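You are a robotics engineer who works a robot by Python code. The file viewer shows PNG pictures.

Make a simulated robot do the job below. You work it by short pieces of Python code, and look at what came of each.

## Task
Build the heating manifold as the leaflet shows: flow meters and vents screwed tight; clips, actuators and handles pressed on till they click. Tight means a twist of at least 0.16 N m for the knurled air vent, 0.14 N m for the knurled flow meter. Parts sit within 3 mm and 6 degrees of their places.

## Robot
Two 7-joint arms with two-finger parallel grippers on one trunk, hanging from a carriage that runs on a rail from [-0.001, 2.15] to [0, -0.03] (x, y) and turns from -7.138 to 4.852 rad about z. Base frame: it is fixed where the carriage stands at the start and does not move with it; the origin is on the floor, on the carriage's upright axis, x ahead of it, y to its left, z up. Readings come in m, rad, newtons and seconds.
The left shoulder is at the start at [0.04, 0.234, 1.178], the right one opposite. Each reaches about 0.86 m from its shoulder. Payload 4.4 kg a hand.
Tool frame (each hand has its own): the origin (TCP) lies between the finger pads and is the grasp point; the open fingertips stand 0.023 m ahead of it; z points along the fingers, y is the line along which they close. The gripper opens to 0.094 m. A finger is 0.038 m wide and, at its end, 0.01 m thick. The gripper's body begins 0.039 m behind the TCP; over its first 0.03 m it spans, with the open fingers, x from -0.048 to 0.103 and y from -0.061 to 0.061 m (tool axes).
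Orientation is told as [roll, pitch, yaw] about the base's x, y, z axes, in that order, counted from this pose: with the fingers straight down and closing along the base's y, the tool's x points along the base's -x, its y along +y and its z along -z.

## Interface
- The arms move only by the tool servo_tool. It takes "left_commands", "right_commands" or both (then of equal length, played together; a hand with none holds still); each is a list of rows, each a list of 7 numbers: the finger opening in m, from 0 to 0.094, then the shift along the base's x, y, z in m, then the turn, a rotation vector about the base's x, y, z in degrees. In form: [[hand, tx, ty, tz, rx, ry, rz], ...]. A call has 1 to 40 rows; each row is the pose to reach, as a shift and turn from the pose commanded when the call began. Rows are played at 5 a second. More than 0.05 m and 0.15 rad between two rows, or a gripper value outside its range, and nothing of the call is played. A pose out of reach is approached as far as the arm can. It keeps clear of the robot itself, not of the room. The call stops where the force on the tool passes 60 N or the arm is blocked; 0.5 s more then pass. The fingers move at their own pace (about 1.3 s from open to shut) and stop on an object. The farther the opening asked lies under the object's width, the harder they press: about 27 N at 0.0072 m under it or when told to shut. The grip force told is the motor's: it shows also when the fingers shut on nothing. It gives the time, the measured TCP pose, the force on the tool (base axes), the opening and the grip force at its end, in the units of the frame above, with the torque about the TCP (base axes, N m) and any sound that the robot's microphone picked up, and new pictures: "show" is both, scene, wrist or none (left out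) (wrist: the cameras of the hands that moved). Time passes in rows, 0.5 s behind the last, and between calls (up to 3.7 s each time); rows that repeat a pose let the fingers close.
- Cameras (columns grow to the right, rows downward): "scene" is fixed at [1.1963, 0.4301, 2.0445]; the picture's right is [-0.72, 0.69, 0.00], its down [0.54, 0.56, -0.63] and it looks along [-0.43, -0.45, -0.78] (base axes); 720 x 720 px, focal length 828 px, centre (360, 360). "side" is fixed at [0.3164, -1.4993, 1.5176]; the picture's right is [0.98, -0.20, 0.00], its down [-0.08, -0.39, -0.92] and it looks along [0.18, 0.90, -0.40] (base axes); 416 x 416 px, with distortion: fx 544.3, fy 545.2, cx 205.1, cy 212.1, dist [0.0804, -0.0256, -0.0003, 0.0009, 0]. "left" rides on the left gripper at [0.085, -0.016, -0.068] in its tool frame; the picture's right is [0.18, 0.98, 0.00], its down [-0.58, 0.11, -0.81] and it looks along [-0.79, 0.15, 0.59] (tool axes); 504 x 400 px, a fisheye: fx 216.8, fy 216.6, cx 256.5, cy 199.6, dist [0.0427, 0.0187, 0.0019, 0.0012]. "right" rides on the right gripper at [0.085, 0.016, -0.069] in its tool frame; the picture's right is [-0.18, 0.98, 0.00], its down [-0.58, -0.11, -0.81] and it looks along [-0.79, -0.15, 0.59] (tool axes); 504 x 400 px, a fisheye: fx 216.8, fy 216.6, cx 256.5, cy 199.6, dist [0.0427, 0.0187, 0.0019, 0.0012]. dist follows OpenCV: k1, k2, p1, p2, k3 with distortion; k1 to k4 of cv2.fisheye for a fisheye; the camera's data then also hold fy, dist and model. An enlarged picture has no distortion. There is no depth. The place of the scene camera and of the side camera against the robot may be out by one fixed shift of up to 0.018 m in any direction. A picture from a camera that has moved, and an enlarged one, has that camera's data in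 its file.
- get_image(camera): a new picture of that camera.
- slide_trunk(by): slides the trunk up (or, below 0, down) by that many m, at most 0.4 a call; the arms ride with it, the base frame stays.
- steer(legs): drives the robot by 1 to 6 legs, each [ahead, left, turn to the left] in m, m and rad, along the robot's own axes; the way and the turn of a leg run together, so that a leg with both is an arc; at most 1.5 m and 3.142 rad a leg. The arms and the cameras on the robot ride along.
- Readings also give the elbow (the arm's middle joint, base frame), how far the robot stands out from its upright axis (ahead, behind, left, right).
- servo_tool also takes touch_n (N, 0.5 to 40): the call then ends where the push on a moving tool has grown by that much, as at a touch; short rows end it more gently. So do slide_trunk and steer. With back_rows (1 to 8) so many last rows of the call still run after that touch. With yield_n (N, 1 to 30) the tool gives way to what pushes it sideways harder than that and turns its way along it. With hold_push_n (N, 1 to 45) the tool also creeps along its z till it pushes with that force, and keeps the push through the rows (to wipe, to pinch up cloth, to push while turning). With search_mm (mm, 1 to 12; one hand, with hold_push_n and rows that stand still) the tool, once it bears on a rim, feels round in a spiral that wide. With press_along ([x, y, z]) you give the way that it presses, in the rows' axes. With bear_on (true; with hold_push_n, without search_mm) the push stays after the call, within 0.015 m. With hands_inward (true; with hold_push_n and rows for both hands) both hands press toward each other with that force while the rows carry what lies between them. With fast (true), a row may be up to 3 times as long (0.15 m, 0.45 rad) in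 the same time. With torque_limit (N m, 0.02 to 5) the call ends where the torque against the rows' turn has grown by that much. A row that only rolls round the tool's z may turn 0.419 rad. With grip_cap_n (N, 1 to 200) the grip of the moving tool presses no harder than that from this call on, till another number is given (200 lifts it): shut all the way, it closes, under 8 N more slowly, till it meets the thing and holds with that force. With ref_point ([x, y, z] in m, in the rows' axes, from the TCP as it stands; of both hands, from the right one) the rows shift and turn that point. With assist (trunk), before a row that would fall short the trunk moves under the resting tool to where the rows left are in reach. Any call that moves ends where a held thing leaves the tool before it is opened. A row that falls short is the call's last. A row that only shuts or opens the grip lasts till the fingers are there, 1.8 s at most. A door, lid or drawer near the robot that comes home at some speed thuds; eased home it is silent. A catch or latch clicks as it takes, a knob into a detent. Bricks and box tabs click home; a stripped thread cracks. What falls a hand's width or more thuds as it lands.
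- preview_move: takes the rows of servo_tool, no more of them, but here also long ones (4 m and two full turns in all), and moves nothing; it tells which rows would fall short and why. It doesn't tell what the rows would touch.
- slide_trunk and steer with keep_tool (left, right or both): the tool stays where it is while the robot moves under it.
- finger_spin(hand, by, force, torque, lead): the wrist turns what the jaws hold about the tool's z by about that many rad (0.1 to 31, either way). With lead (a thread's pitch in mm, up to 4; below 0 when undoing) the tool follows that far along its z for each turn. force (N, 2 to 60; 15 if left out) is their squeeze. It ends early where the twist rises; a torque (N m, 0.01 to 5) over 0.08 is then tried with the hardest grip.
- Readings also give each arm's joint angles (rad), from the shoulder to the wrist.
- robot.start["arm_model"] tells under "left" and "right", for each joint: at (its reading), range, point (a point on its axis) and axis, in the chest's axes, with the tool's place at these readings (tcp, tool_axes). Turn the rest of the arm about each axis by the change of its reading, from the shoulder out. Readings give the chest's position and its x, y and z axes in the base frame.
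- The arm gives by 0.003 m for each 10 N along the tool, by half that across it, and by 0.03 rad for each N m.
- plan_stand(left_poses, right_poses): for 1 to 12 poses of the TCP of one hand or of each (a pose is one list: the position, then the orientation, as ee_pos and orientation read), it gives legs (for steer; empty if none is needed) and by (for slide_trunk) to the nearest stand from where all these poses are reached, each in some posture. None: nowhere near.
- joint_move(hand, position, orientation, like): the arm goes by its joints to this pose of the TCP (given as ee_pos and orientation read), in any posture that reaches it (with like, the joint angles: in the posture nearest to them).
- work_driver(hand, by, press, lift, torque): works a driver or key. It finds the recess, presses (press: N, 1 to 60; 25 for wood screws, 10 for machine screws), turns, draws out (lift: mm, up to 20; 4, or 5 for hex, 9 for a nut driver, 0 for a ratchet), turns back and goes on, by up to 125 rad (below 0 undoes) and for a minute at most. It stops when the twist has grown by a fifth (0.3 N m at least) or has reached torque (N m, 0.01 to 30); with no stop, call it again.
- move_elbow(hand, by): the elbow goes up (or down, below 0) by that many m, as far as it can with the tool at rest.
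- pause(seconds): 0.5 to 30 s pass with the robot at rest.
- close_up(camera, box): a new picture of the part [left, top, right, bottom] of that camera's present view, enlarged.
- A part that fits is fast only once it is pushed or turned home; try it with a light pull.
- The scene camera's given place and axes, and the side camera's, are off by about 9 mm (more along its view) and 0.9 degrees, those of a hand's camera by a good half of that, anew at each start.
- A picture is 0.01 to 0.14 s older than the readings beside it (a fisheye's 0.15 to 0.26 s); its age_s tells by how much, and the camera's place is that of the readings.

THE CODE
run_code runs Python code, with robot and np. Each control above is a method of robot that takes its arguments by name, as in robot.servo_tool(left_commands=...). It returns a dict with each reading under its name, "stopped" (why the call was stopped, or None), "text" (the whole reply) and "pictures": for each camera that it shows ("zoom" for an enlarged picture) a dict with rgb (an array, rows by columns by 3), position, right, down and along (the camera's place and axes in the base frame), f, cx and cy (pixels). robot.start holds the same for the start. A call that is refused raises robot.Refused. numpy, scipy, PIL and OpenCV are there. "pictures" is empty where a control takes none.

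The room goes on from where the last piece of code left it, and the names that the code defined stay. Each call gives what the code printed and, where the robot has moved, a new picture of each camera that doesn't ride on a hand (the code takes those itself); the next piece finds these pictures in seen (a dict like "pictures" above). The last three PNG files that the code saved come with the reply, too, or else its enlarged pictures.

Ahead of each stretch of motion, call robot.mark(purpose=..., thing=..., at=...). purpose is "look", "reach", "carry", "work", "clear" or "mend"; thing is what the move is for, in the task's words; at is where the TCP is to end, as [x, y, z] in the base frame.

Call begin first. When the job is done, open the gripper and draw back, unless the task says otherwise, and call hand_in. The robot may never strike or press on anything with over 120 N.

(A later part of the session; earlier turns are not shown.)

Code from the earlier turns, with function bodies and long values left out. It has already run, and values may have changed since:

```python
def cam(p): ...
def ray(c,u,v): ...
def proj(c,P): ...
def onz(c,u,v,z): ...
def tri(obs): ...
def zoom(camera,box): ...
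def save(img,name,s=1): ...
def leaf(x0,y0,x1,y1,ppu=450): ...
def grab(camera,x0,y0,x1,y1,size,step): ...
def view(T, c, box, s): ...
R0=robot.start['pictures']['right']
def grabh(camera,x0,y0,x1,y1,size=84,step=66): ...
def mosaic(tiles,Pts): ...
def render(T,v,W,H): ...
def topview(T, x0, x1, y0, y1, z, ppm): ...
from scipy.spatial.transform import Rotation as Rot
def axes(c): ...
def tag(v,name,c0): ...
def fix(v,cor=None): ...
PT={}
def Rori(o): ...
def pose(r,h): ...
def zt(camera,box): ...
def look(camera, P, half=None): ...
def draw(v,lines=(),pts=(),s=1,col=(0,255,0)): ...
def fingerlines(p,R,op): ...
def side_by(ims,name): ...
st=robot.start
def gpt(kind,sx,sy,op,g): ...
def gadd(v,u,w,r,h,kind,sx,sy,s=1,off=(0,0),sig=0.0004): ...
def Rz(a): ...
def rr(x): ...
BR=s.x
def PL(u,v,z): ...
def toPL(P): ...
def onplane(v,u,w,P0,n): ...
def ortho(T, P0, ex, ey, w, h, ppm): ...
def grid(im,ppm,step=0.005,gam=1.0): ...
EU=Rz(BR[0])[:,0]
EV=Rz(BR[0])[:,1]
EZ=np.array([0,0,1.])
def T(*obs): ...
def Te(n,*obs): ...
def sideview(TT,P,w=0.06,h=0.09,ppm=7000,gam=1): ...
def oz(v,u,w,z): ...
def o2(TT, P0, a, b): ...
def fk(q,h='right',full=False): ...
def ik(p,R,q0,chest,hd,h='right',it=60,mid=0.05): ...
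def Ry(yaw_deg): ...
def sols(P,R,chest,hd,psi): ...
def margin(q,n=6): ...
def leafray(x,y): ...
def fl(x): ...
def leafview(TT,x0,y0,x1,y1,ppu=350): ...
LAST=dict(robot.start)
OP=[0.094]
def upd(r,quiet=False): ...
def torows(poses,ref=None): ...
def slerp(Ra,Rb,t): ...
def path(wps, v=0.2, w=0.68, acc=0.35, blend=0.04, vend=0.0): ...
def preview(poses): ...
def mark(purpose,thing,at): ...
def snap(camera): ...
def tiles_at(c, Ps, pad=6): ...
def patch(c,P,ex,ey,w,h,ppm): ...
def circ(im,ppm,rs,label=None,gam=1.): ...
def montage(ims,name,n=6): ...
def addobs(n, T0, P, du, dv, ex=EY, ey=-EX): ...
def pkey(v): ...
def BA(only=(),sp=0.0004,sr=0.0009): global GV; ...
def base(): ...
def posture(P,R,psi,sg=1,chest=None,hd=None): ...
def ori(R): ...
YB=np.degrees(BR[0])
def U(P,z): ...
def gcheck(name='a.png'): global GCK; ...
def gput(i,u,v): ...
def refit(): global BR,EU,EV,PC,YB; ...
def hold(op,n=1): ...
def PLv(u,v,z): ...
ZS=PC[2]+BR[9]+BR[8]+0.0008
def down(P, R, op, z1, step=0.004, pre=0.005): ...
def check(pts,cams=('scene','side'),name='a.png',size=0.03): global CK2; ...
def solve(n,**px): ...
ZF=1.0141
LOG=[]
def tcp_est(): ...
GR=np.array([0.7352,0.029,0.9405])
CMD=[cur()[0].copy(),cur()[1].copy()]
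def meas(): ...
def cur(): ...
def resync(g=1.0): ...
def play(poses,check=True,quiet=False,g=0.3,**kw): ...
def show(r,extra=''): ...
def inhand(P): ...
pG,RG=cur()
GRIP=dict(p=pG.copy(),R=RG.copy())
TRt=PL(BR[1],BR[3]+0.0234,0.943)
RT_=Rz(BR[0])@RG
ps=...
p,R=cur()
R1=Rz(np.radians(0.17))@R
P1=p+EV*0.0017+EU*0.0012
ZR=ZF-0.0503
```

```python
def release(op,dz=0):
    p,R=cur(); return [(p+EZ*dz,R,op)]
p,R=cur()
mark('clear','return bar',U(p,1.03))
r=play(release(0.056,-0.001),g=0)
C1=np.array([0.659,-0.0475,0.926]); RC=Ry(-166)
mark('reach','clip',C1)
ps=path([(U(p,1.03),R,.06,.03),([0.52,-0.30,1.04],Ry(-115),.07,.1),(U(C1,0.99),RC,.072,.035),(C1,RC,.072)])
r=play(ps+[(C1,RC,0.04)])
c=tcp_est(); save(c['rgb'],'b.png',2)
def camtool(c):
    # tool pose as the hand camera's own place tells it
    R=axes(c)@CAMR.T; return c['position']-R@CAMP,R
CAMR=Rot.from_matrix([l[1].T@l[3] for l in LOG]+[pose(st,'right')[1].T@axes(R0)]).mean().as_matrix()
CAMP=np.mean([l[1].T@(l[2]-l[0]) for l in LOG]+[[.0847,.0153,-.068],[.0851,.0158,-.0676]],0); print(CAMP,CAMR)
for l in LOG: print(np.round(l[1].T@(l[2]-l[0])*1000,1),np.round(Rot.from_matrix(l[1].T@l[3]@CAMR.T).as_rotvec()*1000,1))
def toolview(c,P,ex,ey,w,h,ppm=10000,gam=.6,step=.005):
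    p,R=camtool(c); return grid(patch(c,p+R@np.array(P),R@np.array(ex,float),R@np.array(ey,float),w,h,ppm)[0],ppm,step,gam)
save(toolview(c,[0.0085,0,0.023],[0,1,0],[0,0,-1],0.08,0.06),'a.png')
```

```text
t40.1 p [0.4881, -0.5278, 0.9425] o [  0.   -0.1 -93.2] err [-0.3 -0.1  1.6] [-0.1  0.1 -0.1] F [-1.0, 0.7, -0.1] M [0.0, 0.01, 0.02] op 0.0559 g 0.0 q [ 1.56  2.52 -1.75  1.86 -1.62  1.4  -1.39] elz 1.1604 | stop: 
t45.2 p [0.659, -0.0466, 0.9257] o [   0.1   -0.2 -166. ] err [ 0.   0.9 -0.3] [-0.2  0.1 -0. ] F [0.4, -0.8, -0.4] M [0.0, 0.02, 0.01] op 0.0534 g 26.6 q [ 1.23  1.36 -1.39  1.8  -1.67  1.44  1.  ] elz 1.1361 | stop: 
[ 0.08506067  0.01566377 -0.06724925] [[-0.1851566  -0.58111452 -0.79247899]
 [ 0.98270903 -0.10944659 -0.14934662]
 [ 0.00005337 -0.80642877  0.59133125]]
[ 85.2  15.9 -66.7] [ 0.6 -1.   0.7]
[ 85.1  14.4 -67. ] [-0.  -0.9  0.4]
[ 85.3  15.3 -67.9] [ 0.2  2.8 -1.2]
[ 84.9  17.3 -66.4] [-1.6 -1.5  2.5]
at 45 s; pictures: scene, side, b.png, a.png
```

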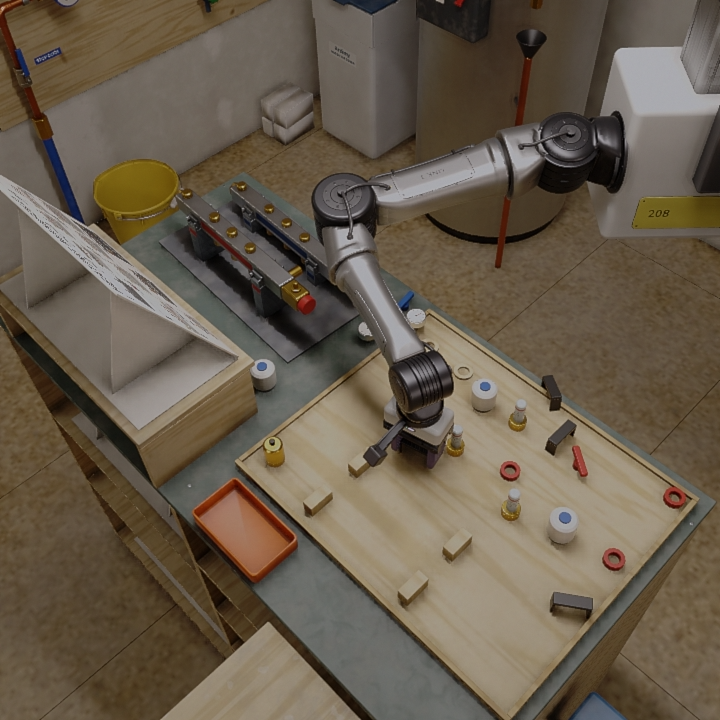

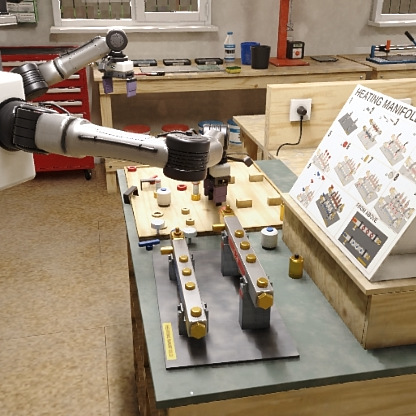

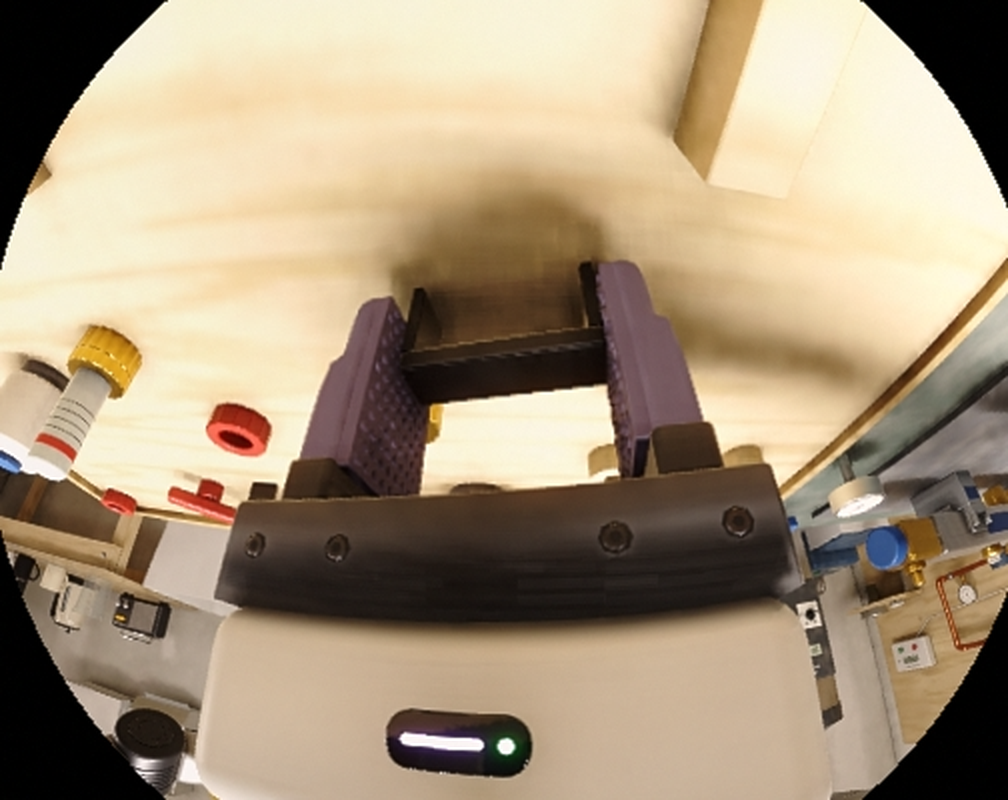

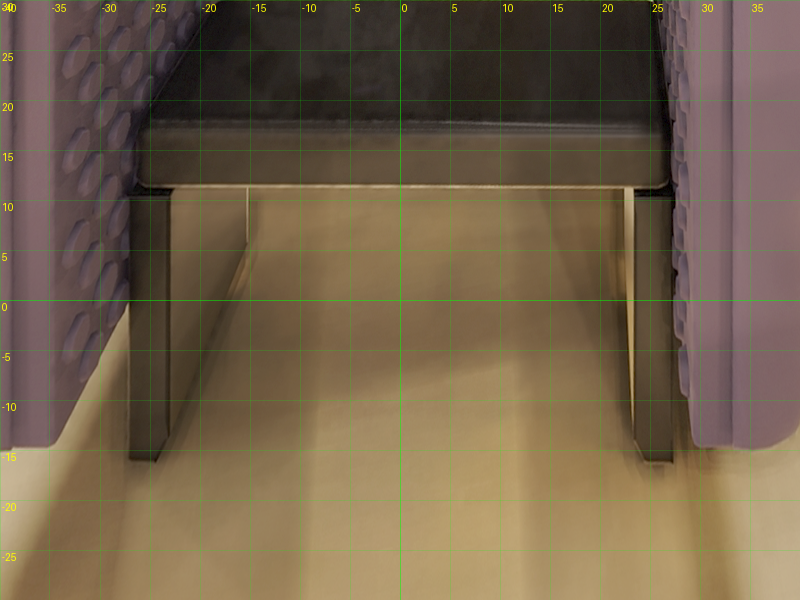

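```python
RB=Ry(-90+YB); ZSR=ZS-0.0503
def BRK(row,col): return PL(BR[1+row],BR[3]+col*BR[4],(ZSR,ZS)[row])
def brkview(row,col,name='a.png'):
    c=tcp_est(); B=BRK(row,col); p,R=camtool(c)
    print('cam-tcp',np.round(toPL(p)*1000,1),'read',np.round(toPL(meas()[0])*1000,1),'cmd',np.round(toPL(cur()[0])*1000,1),'bracket',np.round(toPL(B)*1000,1))
    a=grid(patch(c,B+EV*BR[6]+EZ*0.02,EU,-EZ,0.08,0.06,10000)[0],10000,gam=.7)
    b=toolview(c,[0.0085,0,0.023],[0,1,0],[0,0,1],0.08,0.06)
    cs=snap('scene'); s_=grid(patch(cs,B+EU*0.0272+EZ*0.02,EV,EZ,0.06,0.06,10000)[0],10000,gam=.5)
    cd=snap('side'); d=grid(patch(cd,B-EV*0.0105+EZ*0.02,EU,EZ,0.08,0.06,10000)[0],10000,gam=.7)
    montage([a,b,s_,d],name,2)
B=BRK(1,-1); p,R=cur()
mark('carry','clip',B+EZ*0.046)
ps=path([(U(p,1.02),R,.04,.05),([0.60,-0.30,1.09],Ry(-120),.04,.1),(U(B,1.085),RB,.04,.03),(B+EZ*0.067,RB,.04)])
r=play(ps); brkview(1,-1)
```

```text
t49.9 p [0.6003, -0.6588, 1.0364] o [  0.1   0.3 -93. ] err [-0.3  0.5  0.3] [ 0.3 -0.1  0.2] F [-0.6, -0.1, 0.4] M [-0.03, -0.02, 0.02] op 0.0534 g 26.9 q [ 1.48  2.16 -1.48  1.02 -1.53  1.6  -1.85] elz 1.1865 | stop: 
cam-tcp [  58.9 -111.4 1036.8] read [  59.6 -110.3 1036.4] cmd [  59.8 -110.6 1036.2] bracket [  60.  -110.8  969.1]
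at 50 s; pictures: scene, side, a.png
```

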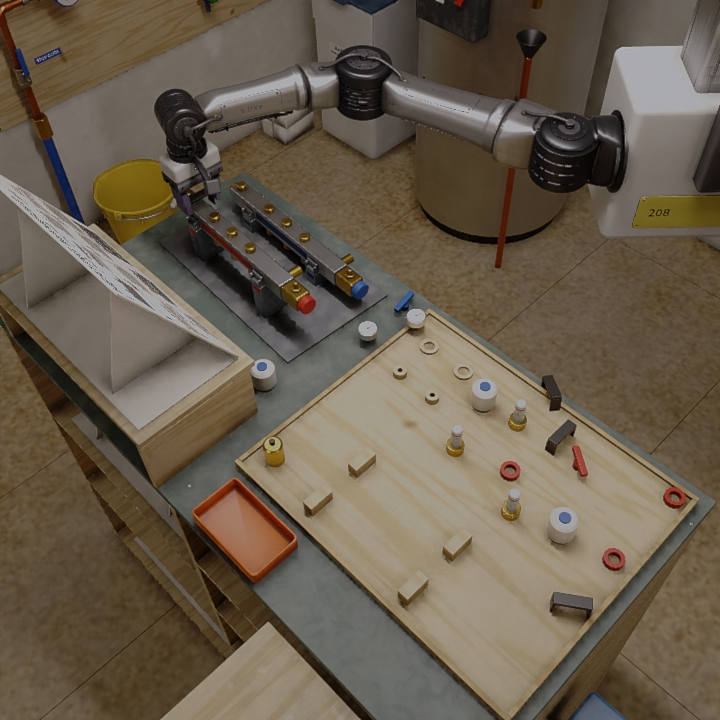

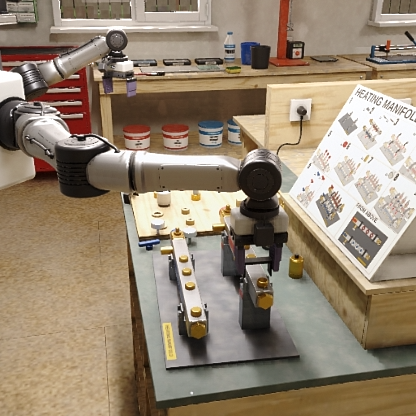

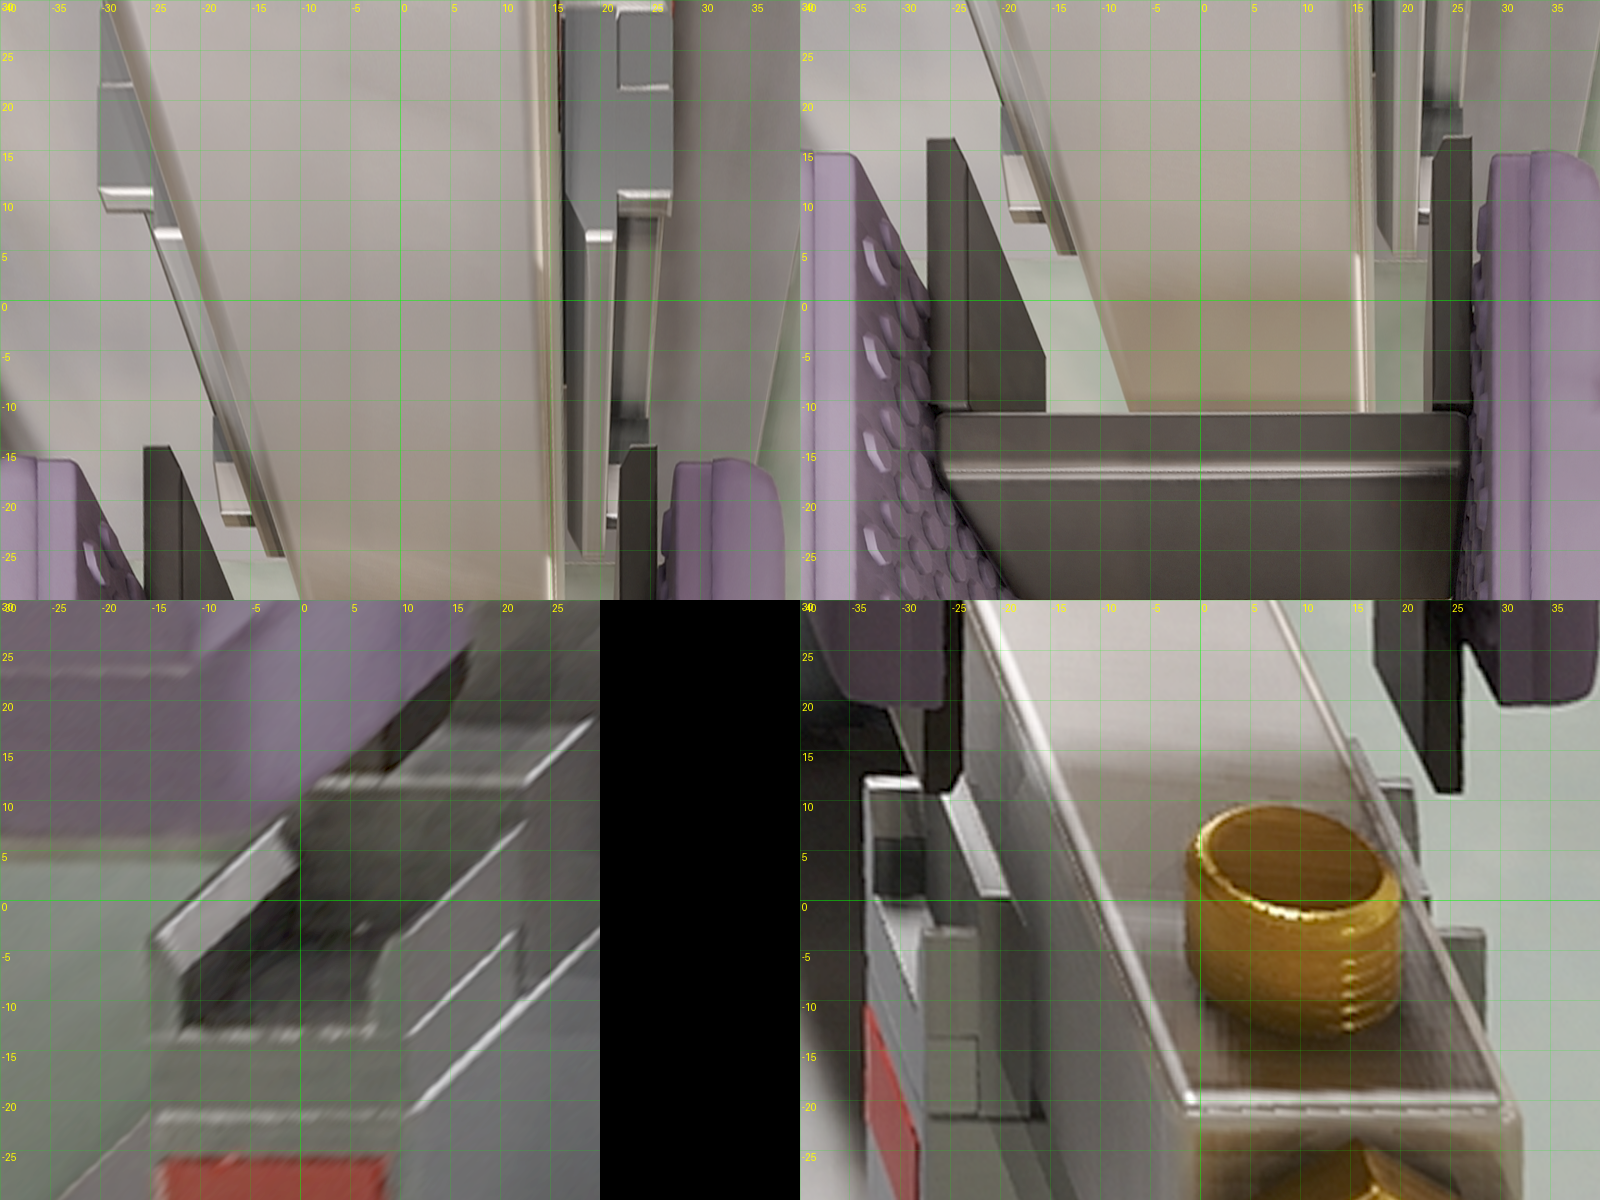

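```python
r=robot.get_image(camera='right'); print(r['text'][:600]); print([k for k in r])
brkview(1,-1)
```

```text
taken
['stopped', 'text', 'taken', 'pictures']
cam-tcp [  58.9 -111.4 1036.8] read [  59.6 -110.3 1036.4] cmd [  59.8 -110.6 1036.2] bracket [  60.  -110.8  969.1]
at 50 s; pictures: a.png
```

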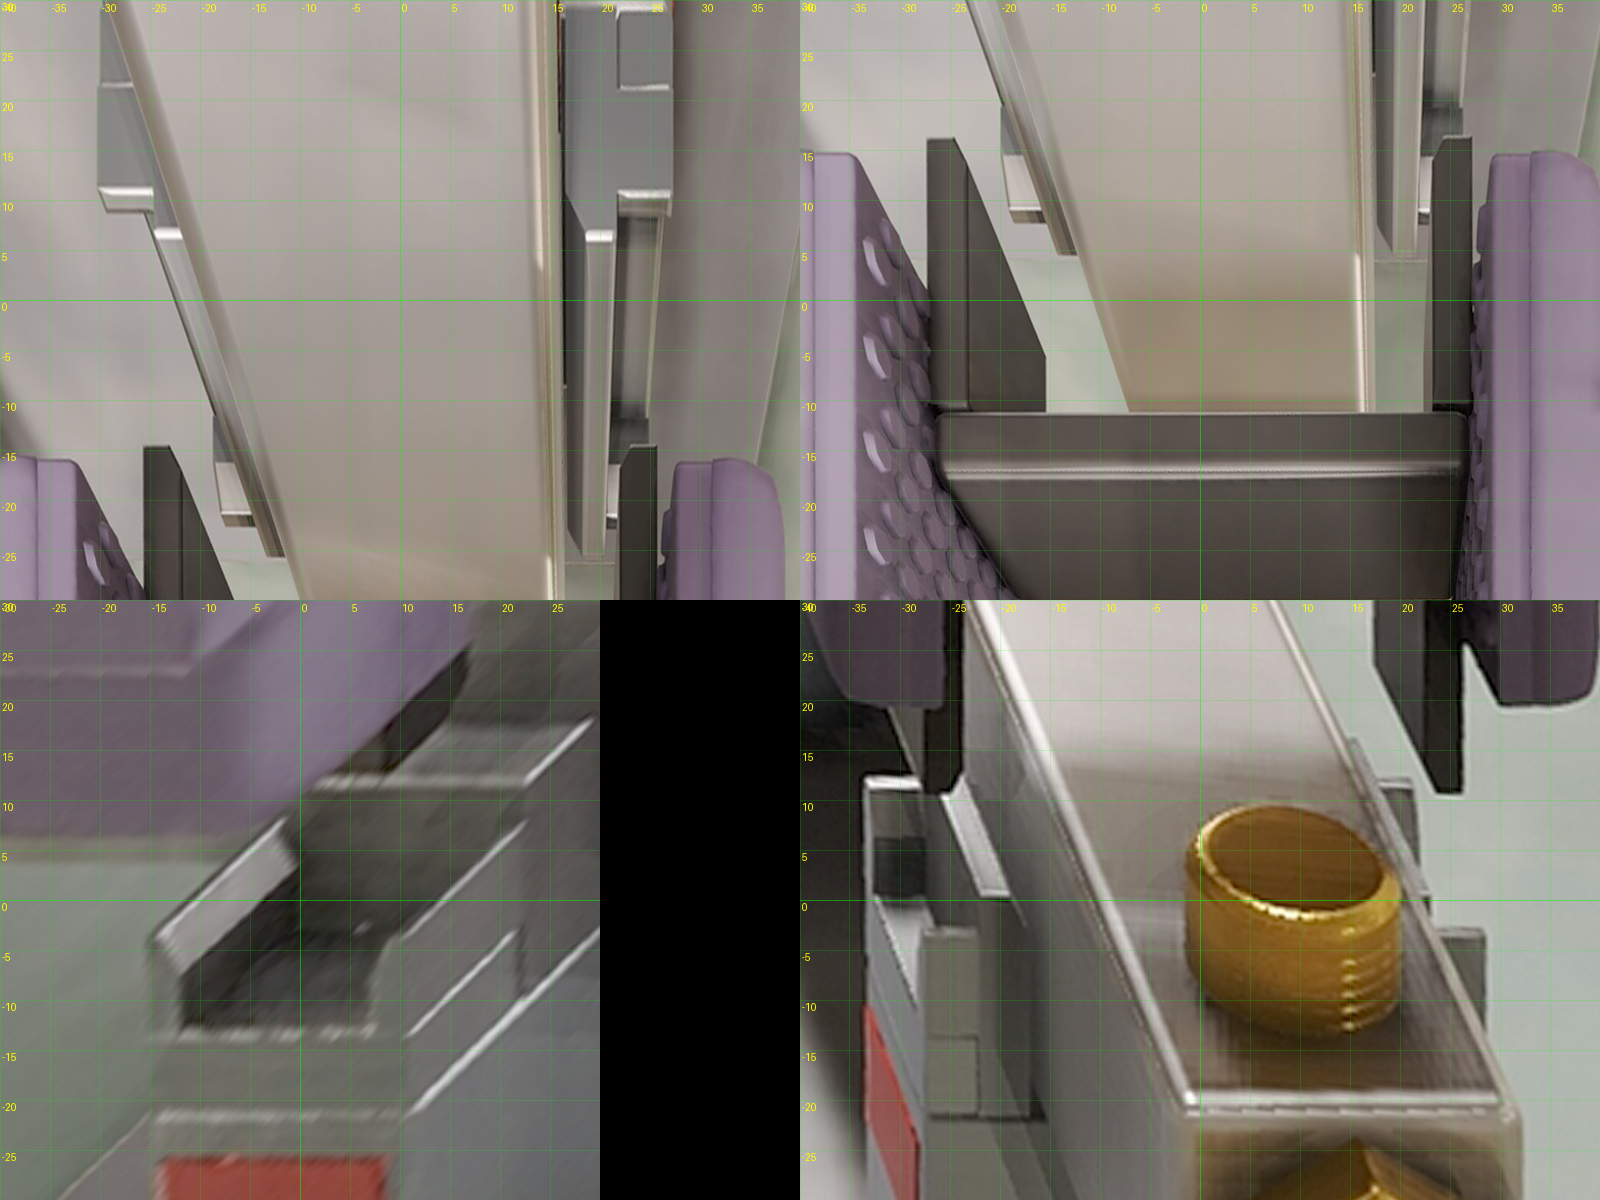

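```python
def settle(t=0.5):
    r=robot.pause(seconds=t); upd(r,True); return r
r=settle(); show(r); brkview(1,-1)
```

```text
t50.4 p [0.6004, -0.6588, 1.0369] o [ -0.1   0.2 -93.2]  F [1.9, 0.6, -0.5] M [0.0, 0.02, -0.01] op 0.0534 g 27.2 q [ 1.48  2.16 -1.48  1.02 -1.53  1.61 -1.85] elz 1.1865 | stop: 
    >> {'left_mean force': [0.1, 0.32, 0.37], 'right_mean force': [-0.14, -0.35, -0.15]}
cam-tcp [  59.  -111.5 1037.1] read [  59.7 -110.3 1036.9] cmd [  59.8 -110.6 1036.2] bracket [  60.  -110.8  969.1]
at 50 s; pictures: scene, side, a.png
```

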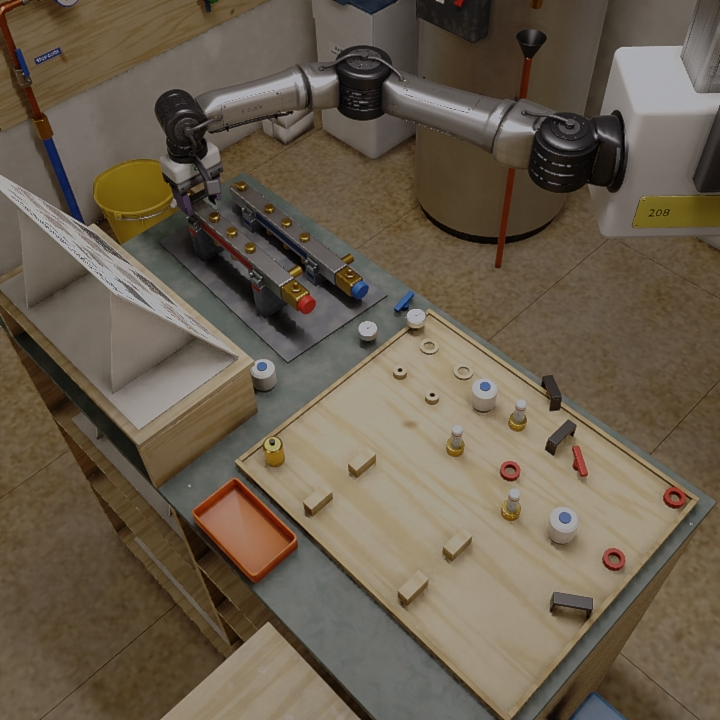

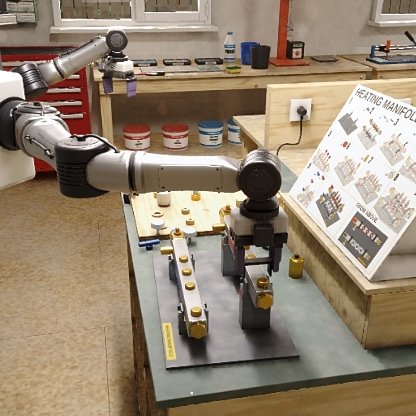

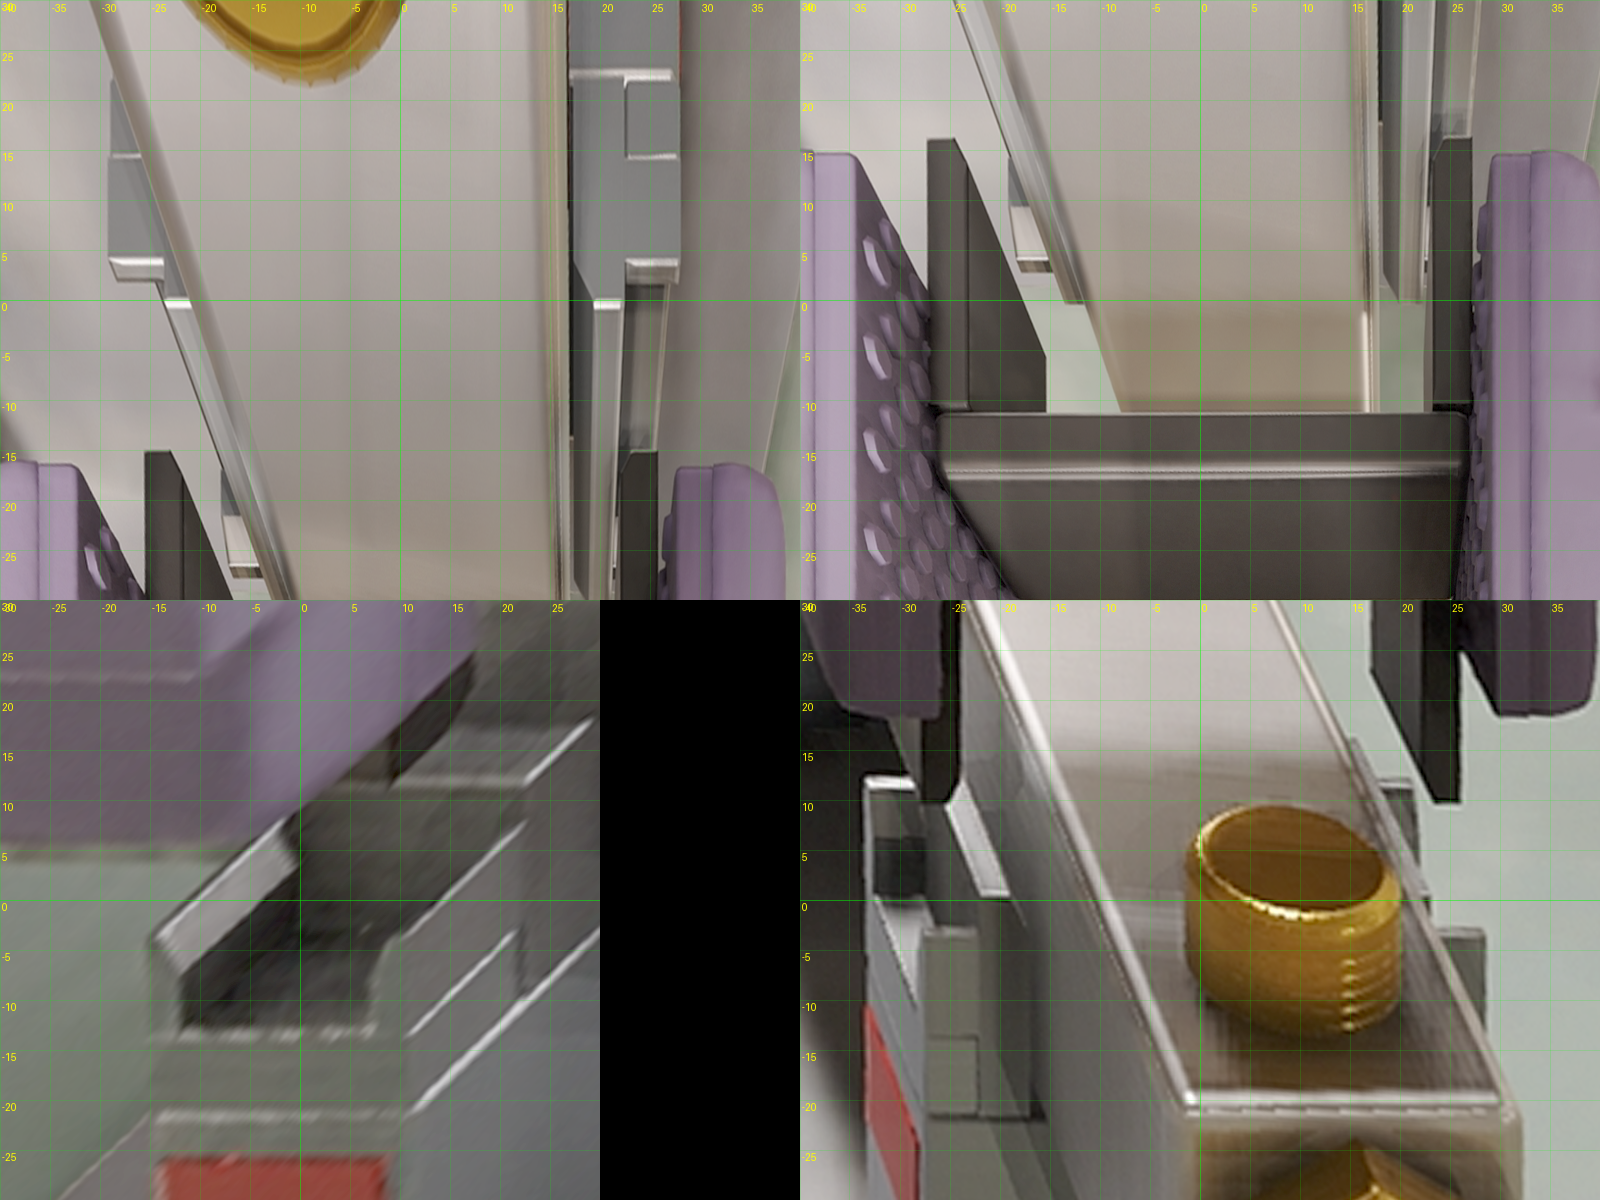

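```python
p,R=cur(); P1=p+EU*0.0005+EV*0.0006
mark('work','clip',B+EZ*0.046)
r=play(down(P1,R,0.04,B[2]+0.040,pre=0.002),touch_n=8)
print(toPL(meas()[0])[:2],meas()[0][2]-B[2]); print(r['text'][-300:])
```

```text
t52.5 p [0.6013, -0.6578, 1.0152] o [  0.1  -0.1 -93.3] err [0.2 0.8 0. ] [-0.1 -0.1 -0.2] F [-1.3, 2.6, 0.5] M [-0.06, 0.03, -0.01] op 0.0534 g 27.3 q [ 1.5   2.16 -1.55  1.03 -1.52  1.56 -1.84] elz 1.1781 | stop: stopped in row 8 (right hand): the force on the tool changed by as much as was asked; the commanded pose now l
    >> {'heard': 'snap'}
[ 0.06052793 -0.1092538 ] 0.04606601407823108
st position: [-0.0012, -0.0262, 1.1662]
chest axes: [[0.7014, 0.7128, 0.0], [-0.7128, 0.7014, 0.0001], [0.0001, -0.0001, 1.0]]
heard: snap
stopped in row 8 (right hand): the force on the tool changed by as much as was asked; the commanded pose now lies on the row's line, as far along as the tool got
at 53 s; pictures: scene, side
```

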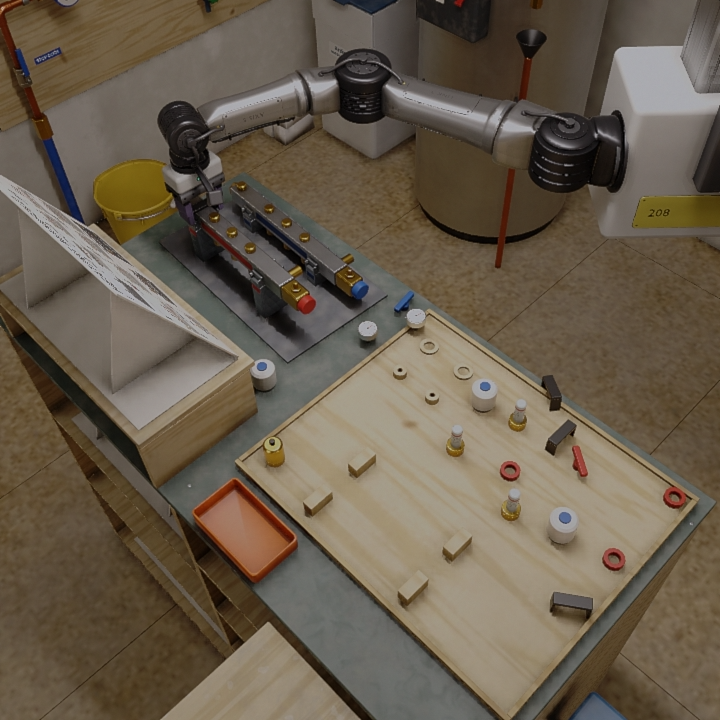

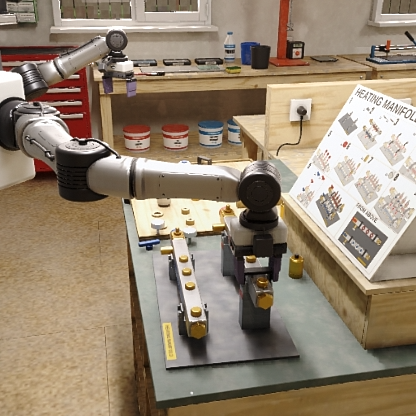

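```python
def pull(d=0.0018,ax=EZ):
    p,R=cur(); z0=meas()[0].copy(); op=OP[0]
    r=play([(p+ax*d,R,op)]*3,g=0,check=False,quiet=True)
    f=r.get('right_mean force',r['right_force']); print('pull: F',f,'moved %.1f mm'%((meas()[0]-z0)@ax*1000),r.get('heard'),r['stopped']); return np.array(f)@ax
f=pull(); brkview(1,-1)
```

```text
pull: F [-1.43, 2.09, -4.26] moved 0.0 mm None None
cam-tcp [  60.4 -109.6 1016.7] read [  60.5 -109.3 1015.2] cmd [  60.3 -110.  1017. ] bracket [  60.  -110.8  969.1]
at 53 s; pictures: scene, side, a.png
```

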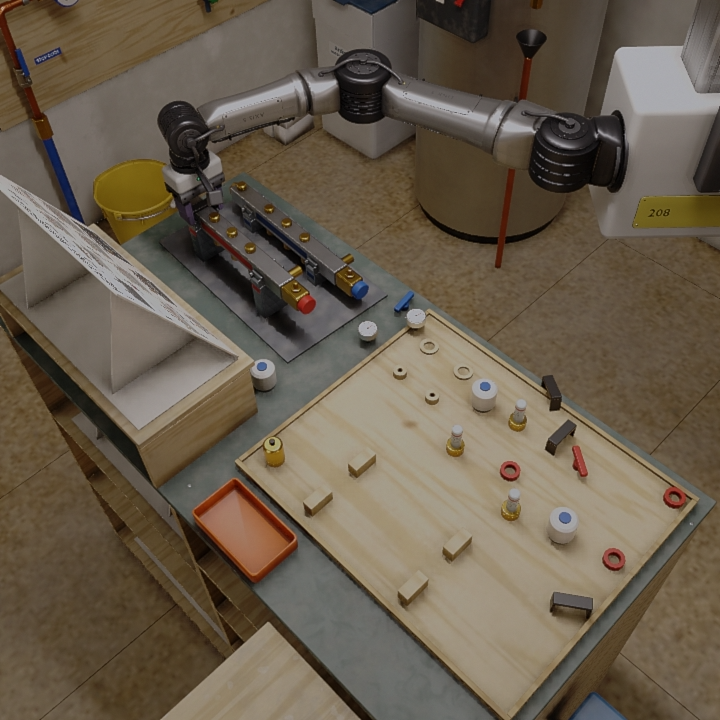

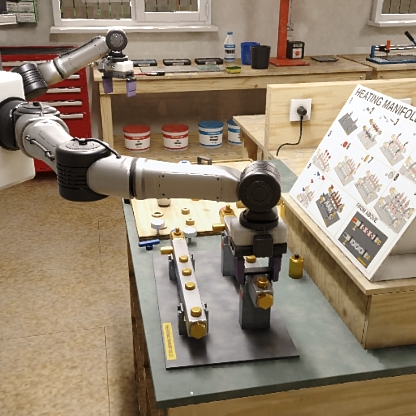

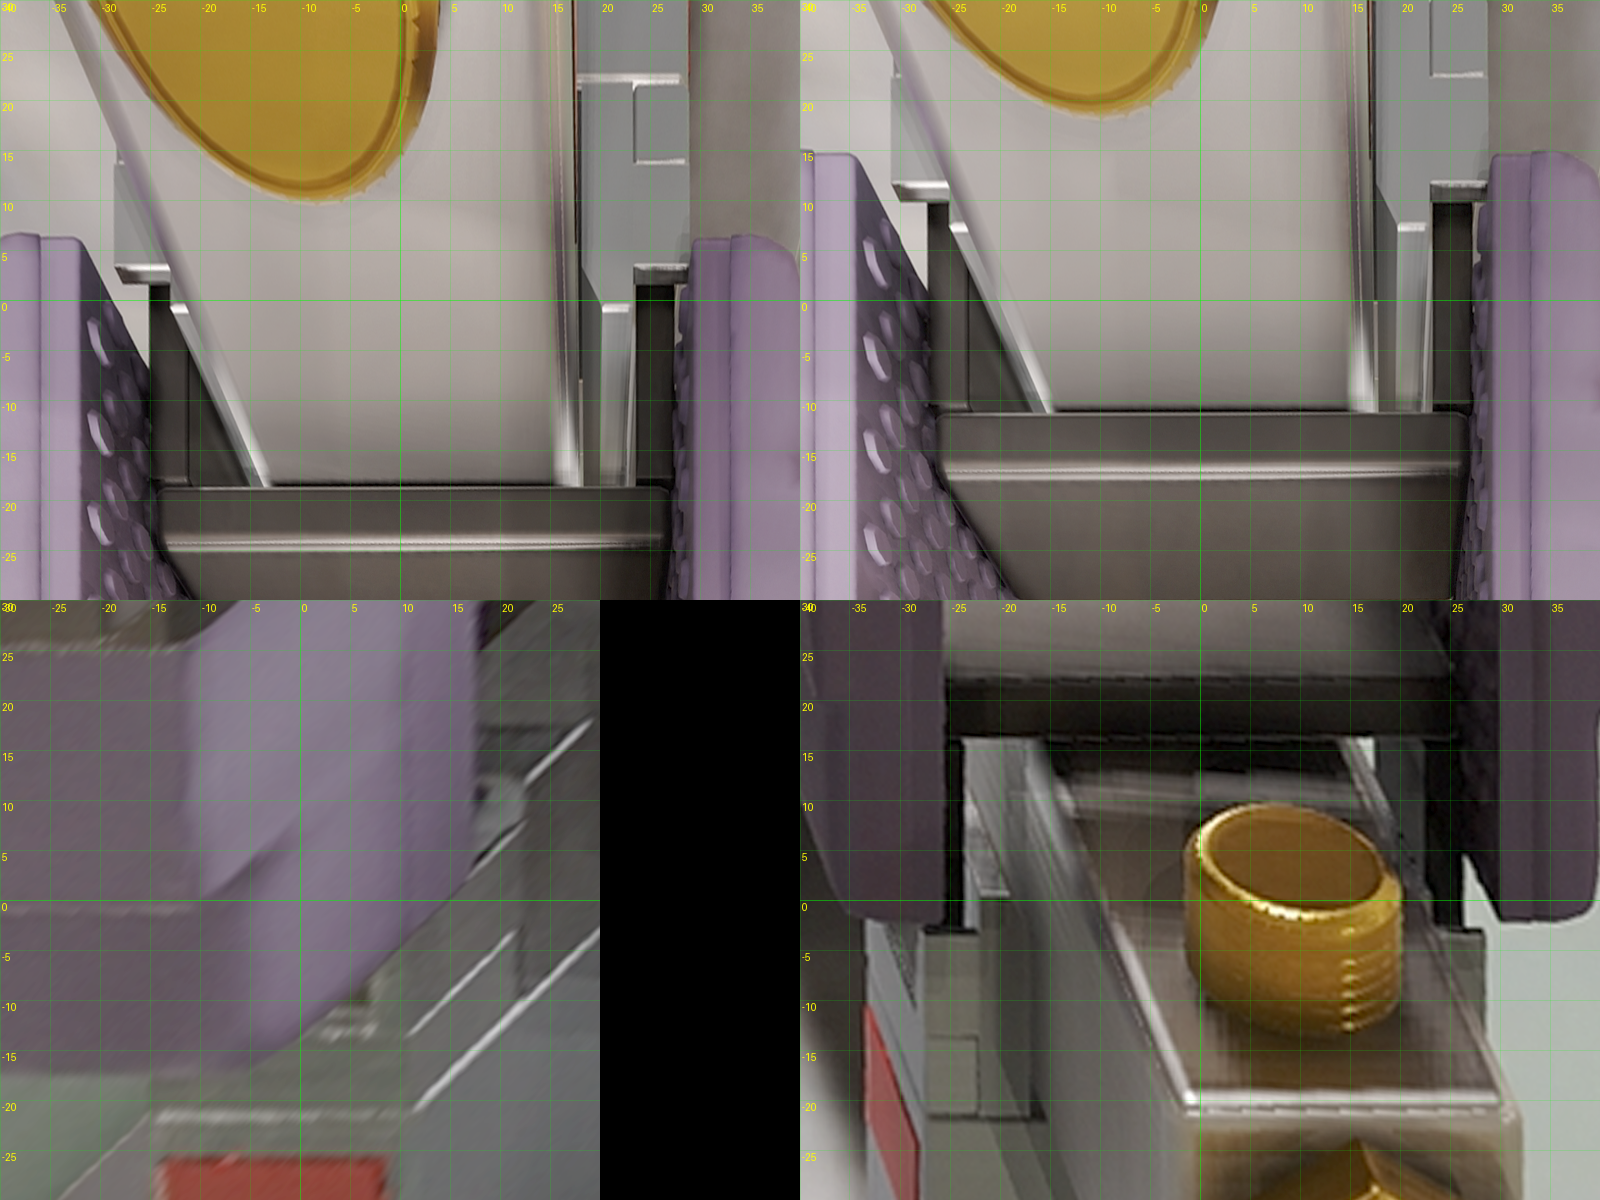

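```python
def yawof(R): return np.degrees(np.arctan2(R[0,1]*-1,R[1,1]))
def leave(op,thing,zup):
    p,R=cur(); mark('clear',thing,U(p,zup))
    r=play([(U(p,meas()[0][2]),R,op)],g=0,quiet=True,check=False); return cur()
def still(ps,n=2): return ps+[ps[-1]]*n
p,R=leave(0.068,'clip',1.07)
C3=np.array([0.4797,0.1013,0.926]); RC=Ry(-90)
mark('reach','clip',C3)
ps=path([(U(p,1.07),R,.07,.03),([0.58,-0.22,1.06],RC,.07,.12),(U(C3,1.0),RC,.07,.04),(C3,RC,.07)])
r=play(ps+[(C3,RC,0.04)])
c=tcp_est(); save(toolview(c,[0.0085,0,0.023],[0,1,0],[0,0,1],0.08,0.06),'b.png')
assert 0.051<r['right_opening']<0.056
B=BRK(1,1); p,R=cur()
mark('carry','clip',B+EZ*0.046)
ps=path([(U(p,1.02),R,.04,.04),([0.57,-0.20,1.09],RB,.04,.1),(U(B,1.085),RB,.04,.03),(B+EZ*0.067+EV*0.0005,RB,.04)])
r=play(still(ps)); brkview(1,1)
```

```text
t60.2 p [0.4807, 0.1015, 0.9271] o [  0.1   0.  -89.9] err [1.  0.2 1.1] [ 0.  -0.1  0.1] F [-0.3, -0.5, -0.5] M [0.04, 0.02, 0.03] op 0.0538 g 26.9 q [ 1.22  0.99 -1.39  2.13 -1.79  1.58  0.34] elz 1.0939 | stop: 
t64.9 p [0.6121, -0.4595, 1.0362] o [  0.    0.1 -93.1] err [ 0.4 -1.1  0.1] [ 0.1 -0.   0.1] F [-1.2, -0.5, -1.2] M [-0.02, 0.0, 0.02] op 0.0532 g 26.5 q [ 1.52  2.19 -1.48  1.7  -1.53  1.61 -1.22] elz 1.1823 | stop: 
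    >> {'left_mean force': [0.18, 0.0, -0.21], 'right_mean force': [-0.18, 0.06, -0.39]}
cam-tcp [  60.   90. 1037.] read [  60.4   89.3 1036.2] cmd [  60.1   90.1 1036.2] bracket [ 60.   89.9 969.1]
at 65 s; pictures: scene, side, b.png, a.png
```

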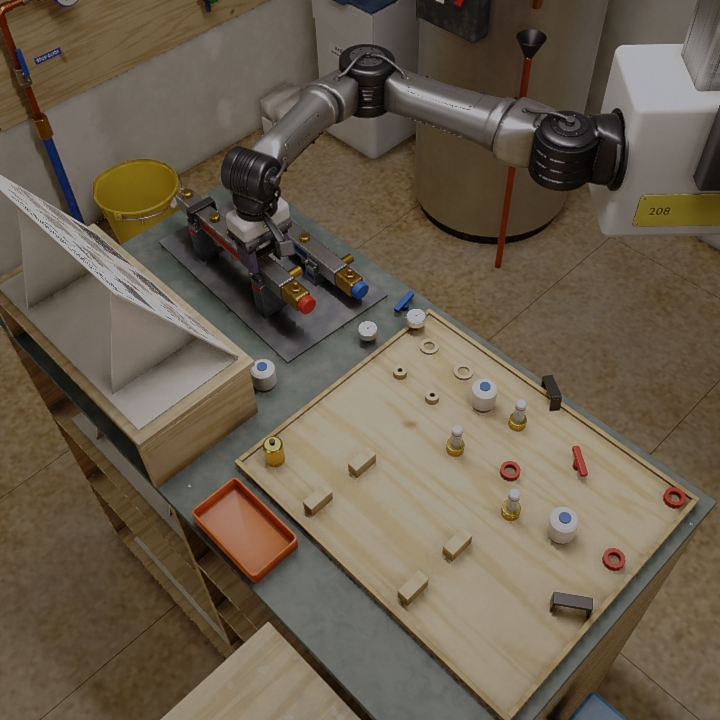

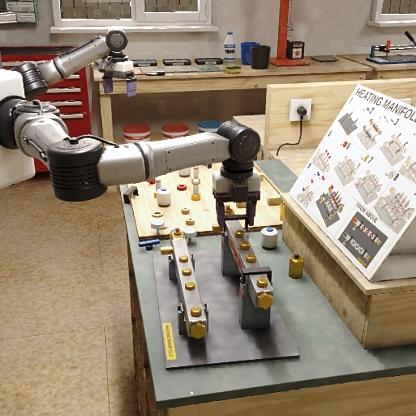

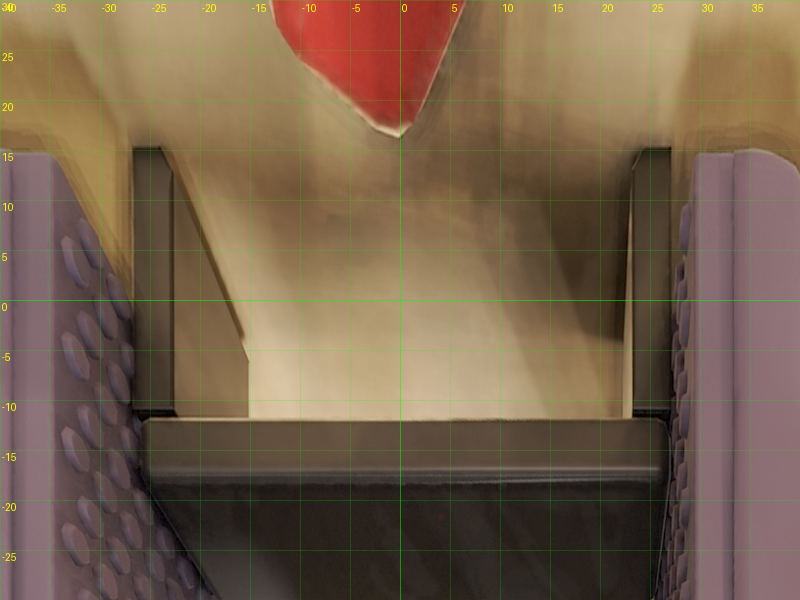

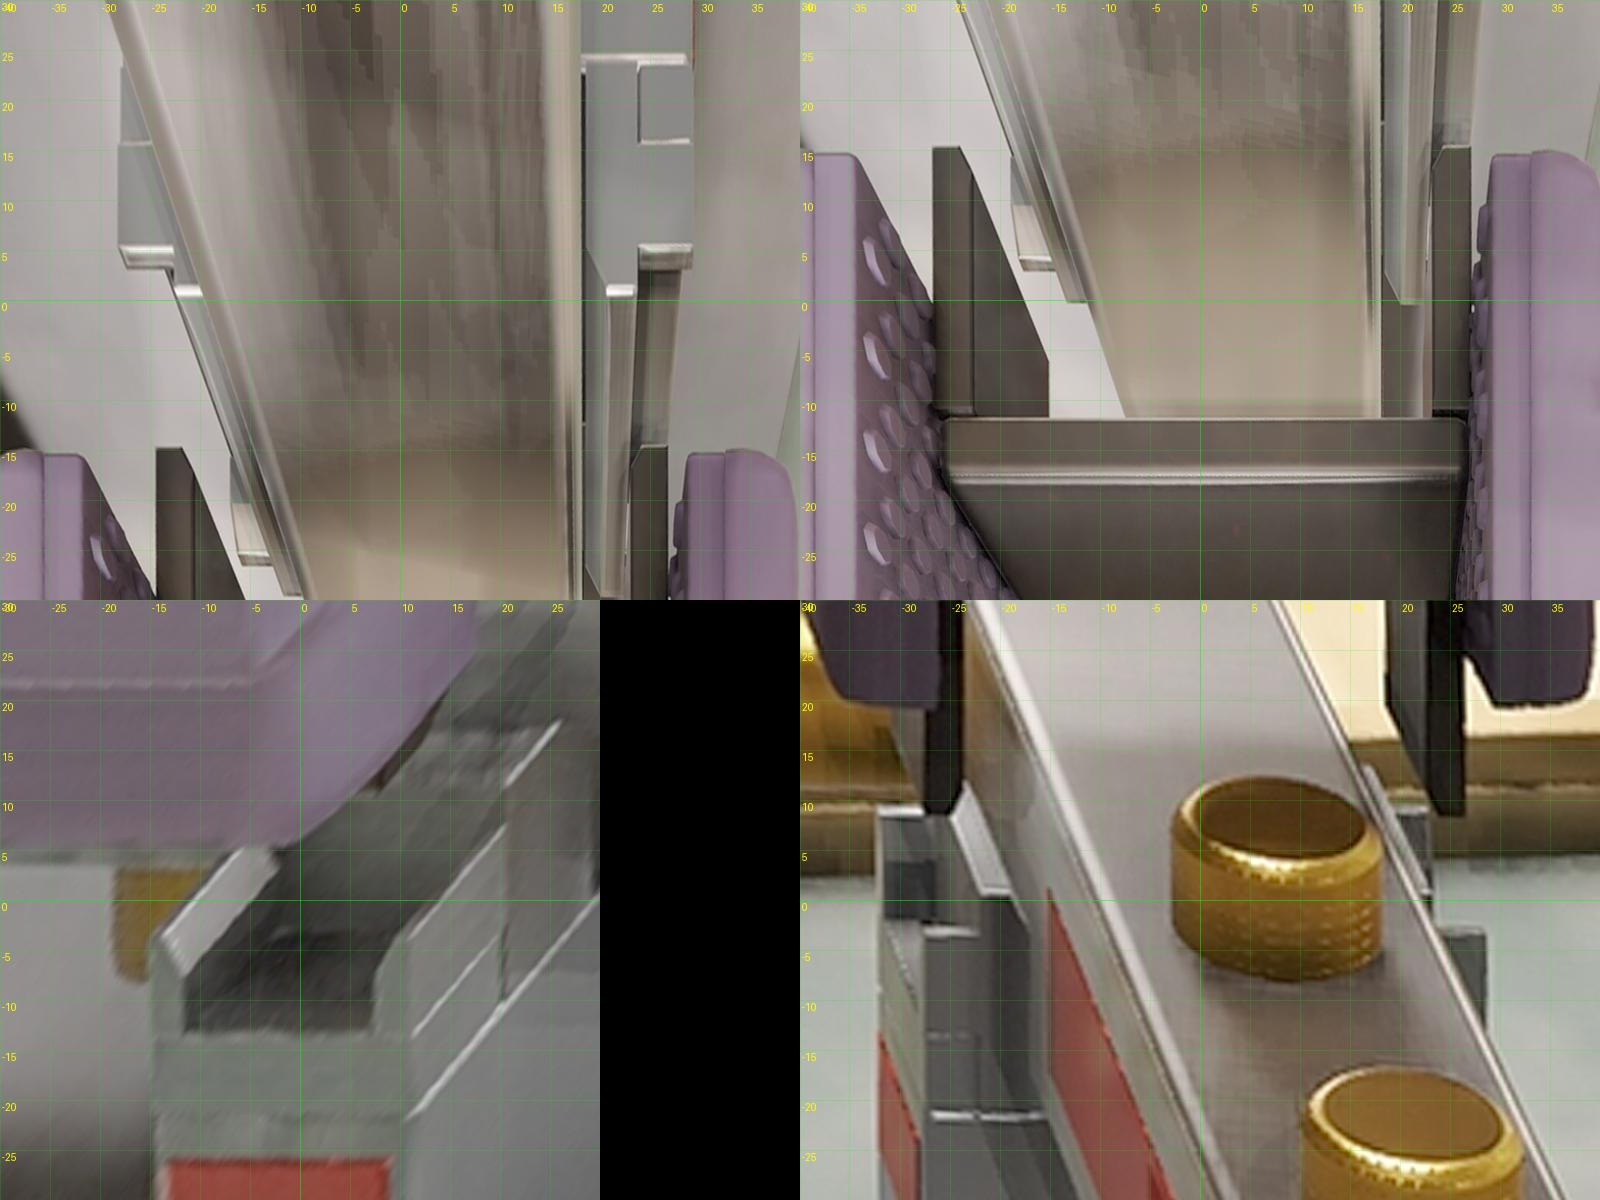

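```python
def pressclip(du,dv):
    p,R=cur(); P1=p+EU*du/1000+EV*dv/1000
    mark('work','clip',B+EZ*0.046)
    r=play(down(P1,R,0.04,B[2]+0.040,pre=0.002),touch_n=8)
    print('depth',round((meas()[0][2]-B[2])*1000,1))
    if r.get('heard') and 'snap' in r['heard']: return pull()
f=pressclip(0.5,1.4)
```

```text
t66.9 p [0.6109, -0.4566, 1.0161] o [  0.1  -0.1 -93.1] err [-1.5  0.8  0. ] [-0.1 -0.1  0. ] F [-1.7, 2.0, 0.7] M [-0.09, -0.07, 0.02] op 0.0532 g 27.3 q [ 1.51  2.19 -1.53  1.7  -1.54  1.56 -1.21] elz 1.1819 | stop: stopped in row 8 (right hand): the force on the tool changed by as much as was asked; the commanded pose now l
    >> {'heard': 'snap'}
depth 47.0
pull: F [1.16, -0.42, -5.61] moved 0.0 mm None None
at 68 s; pictures: scene, side
```

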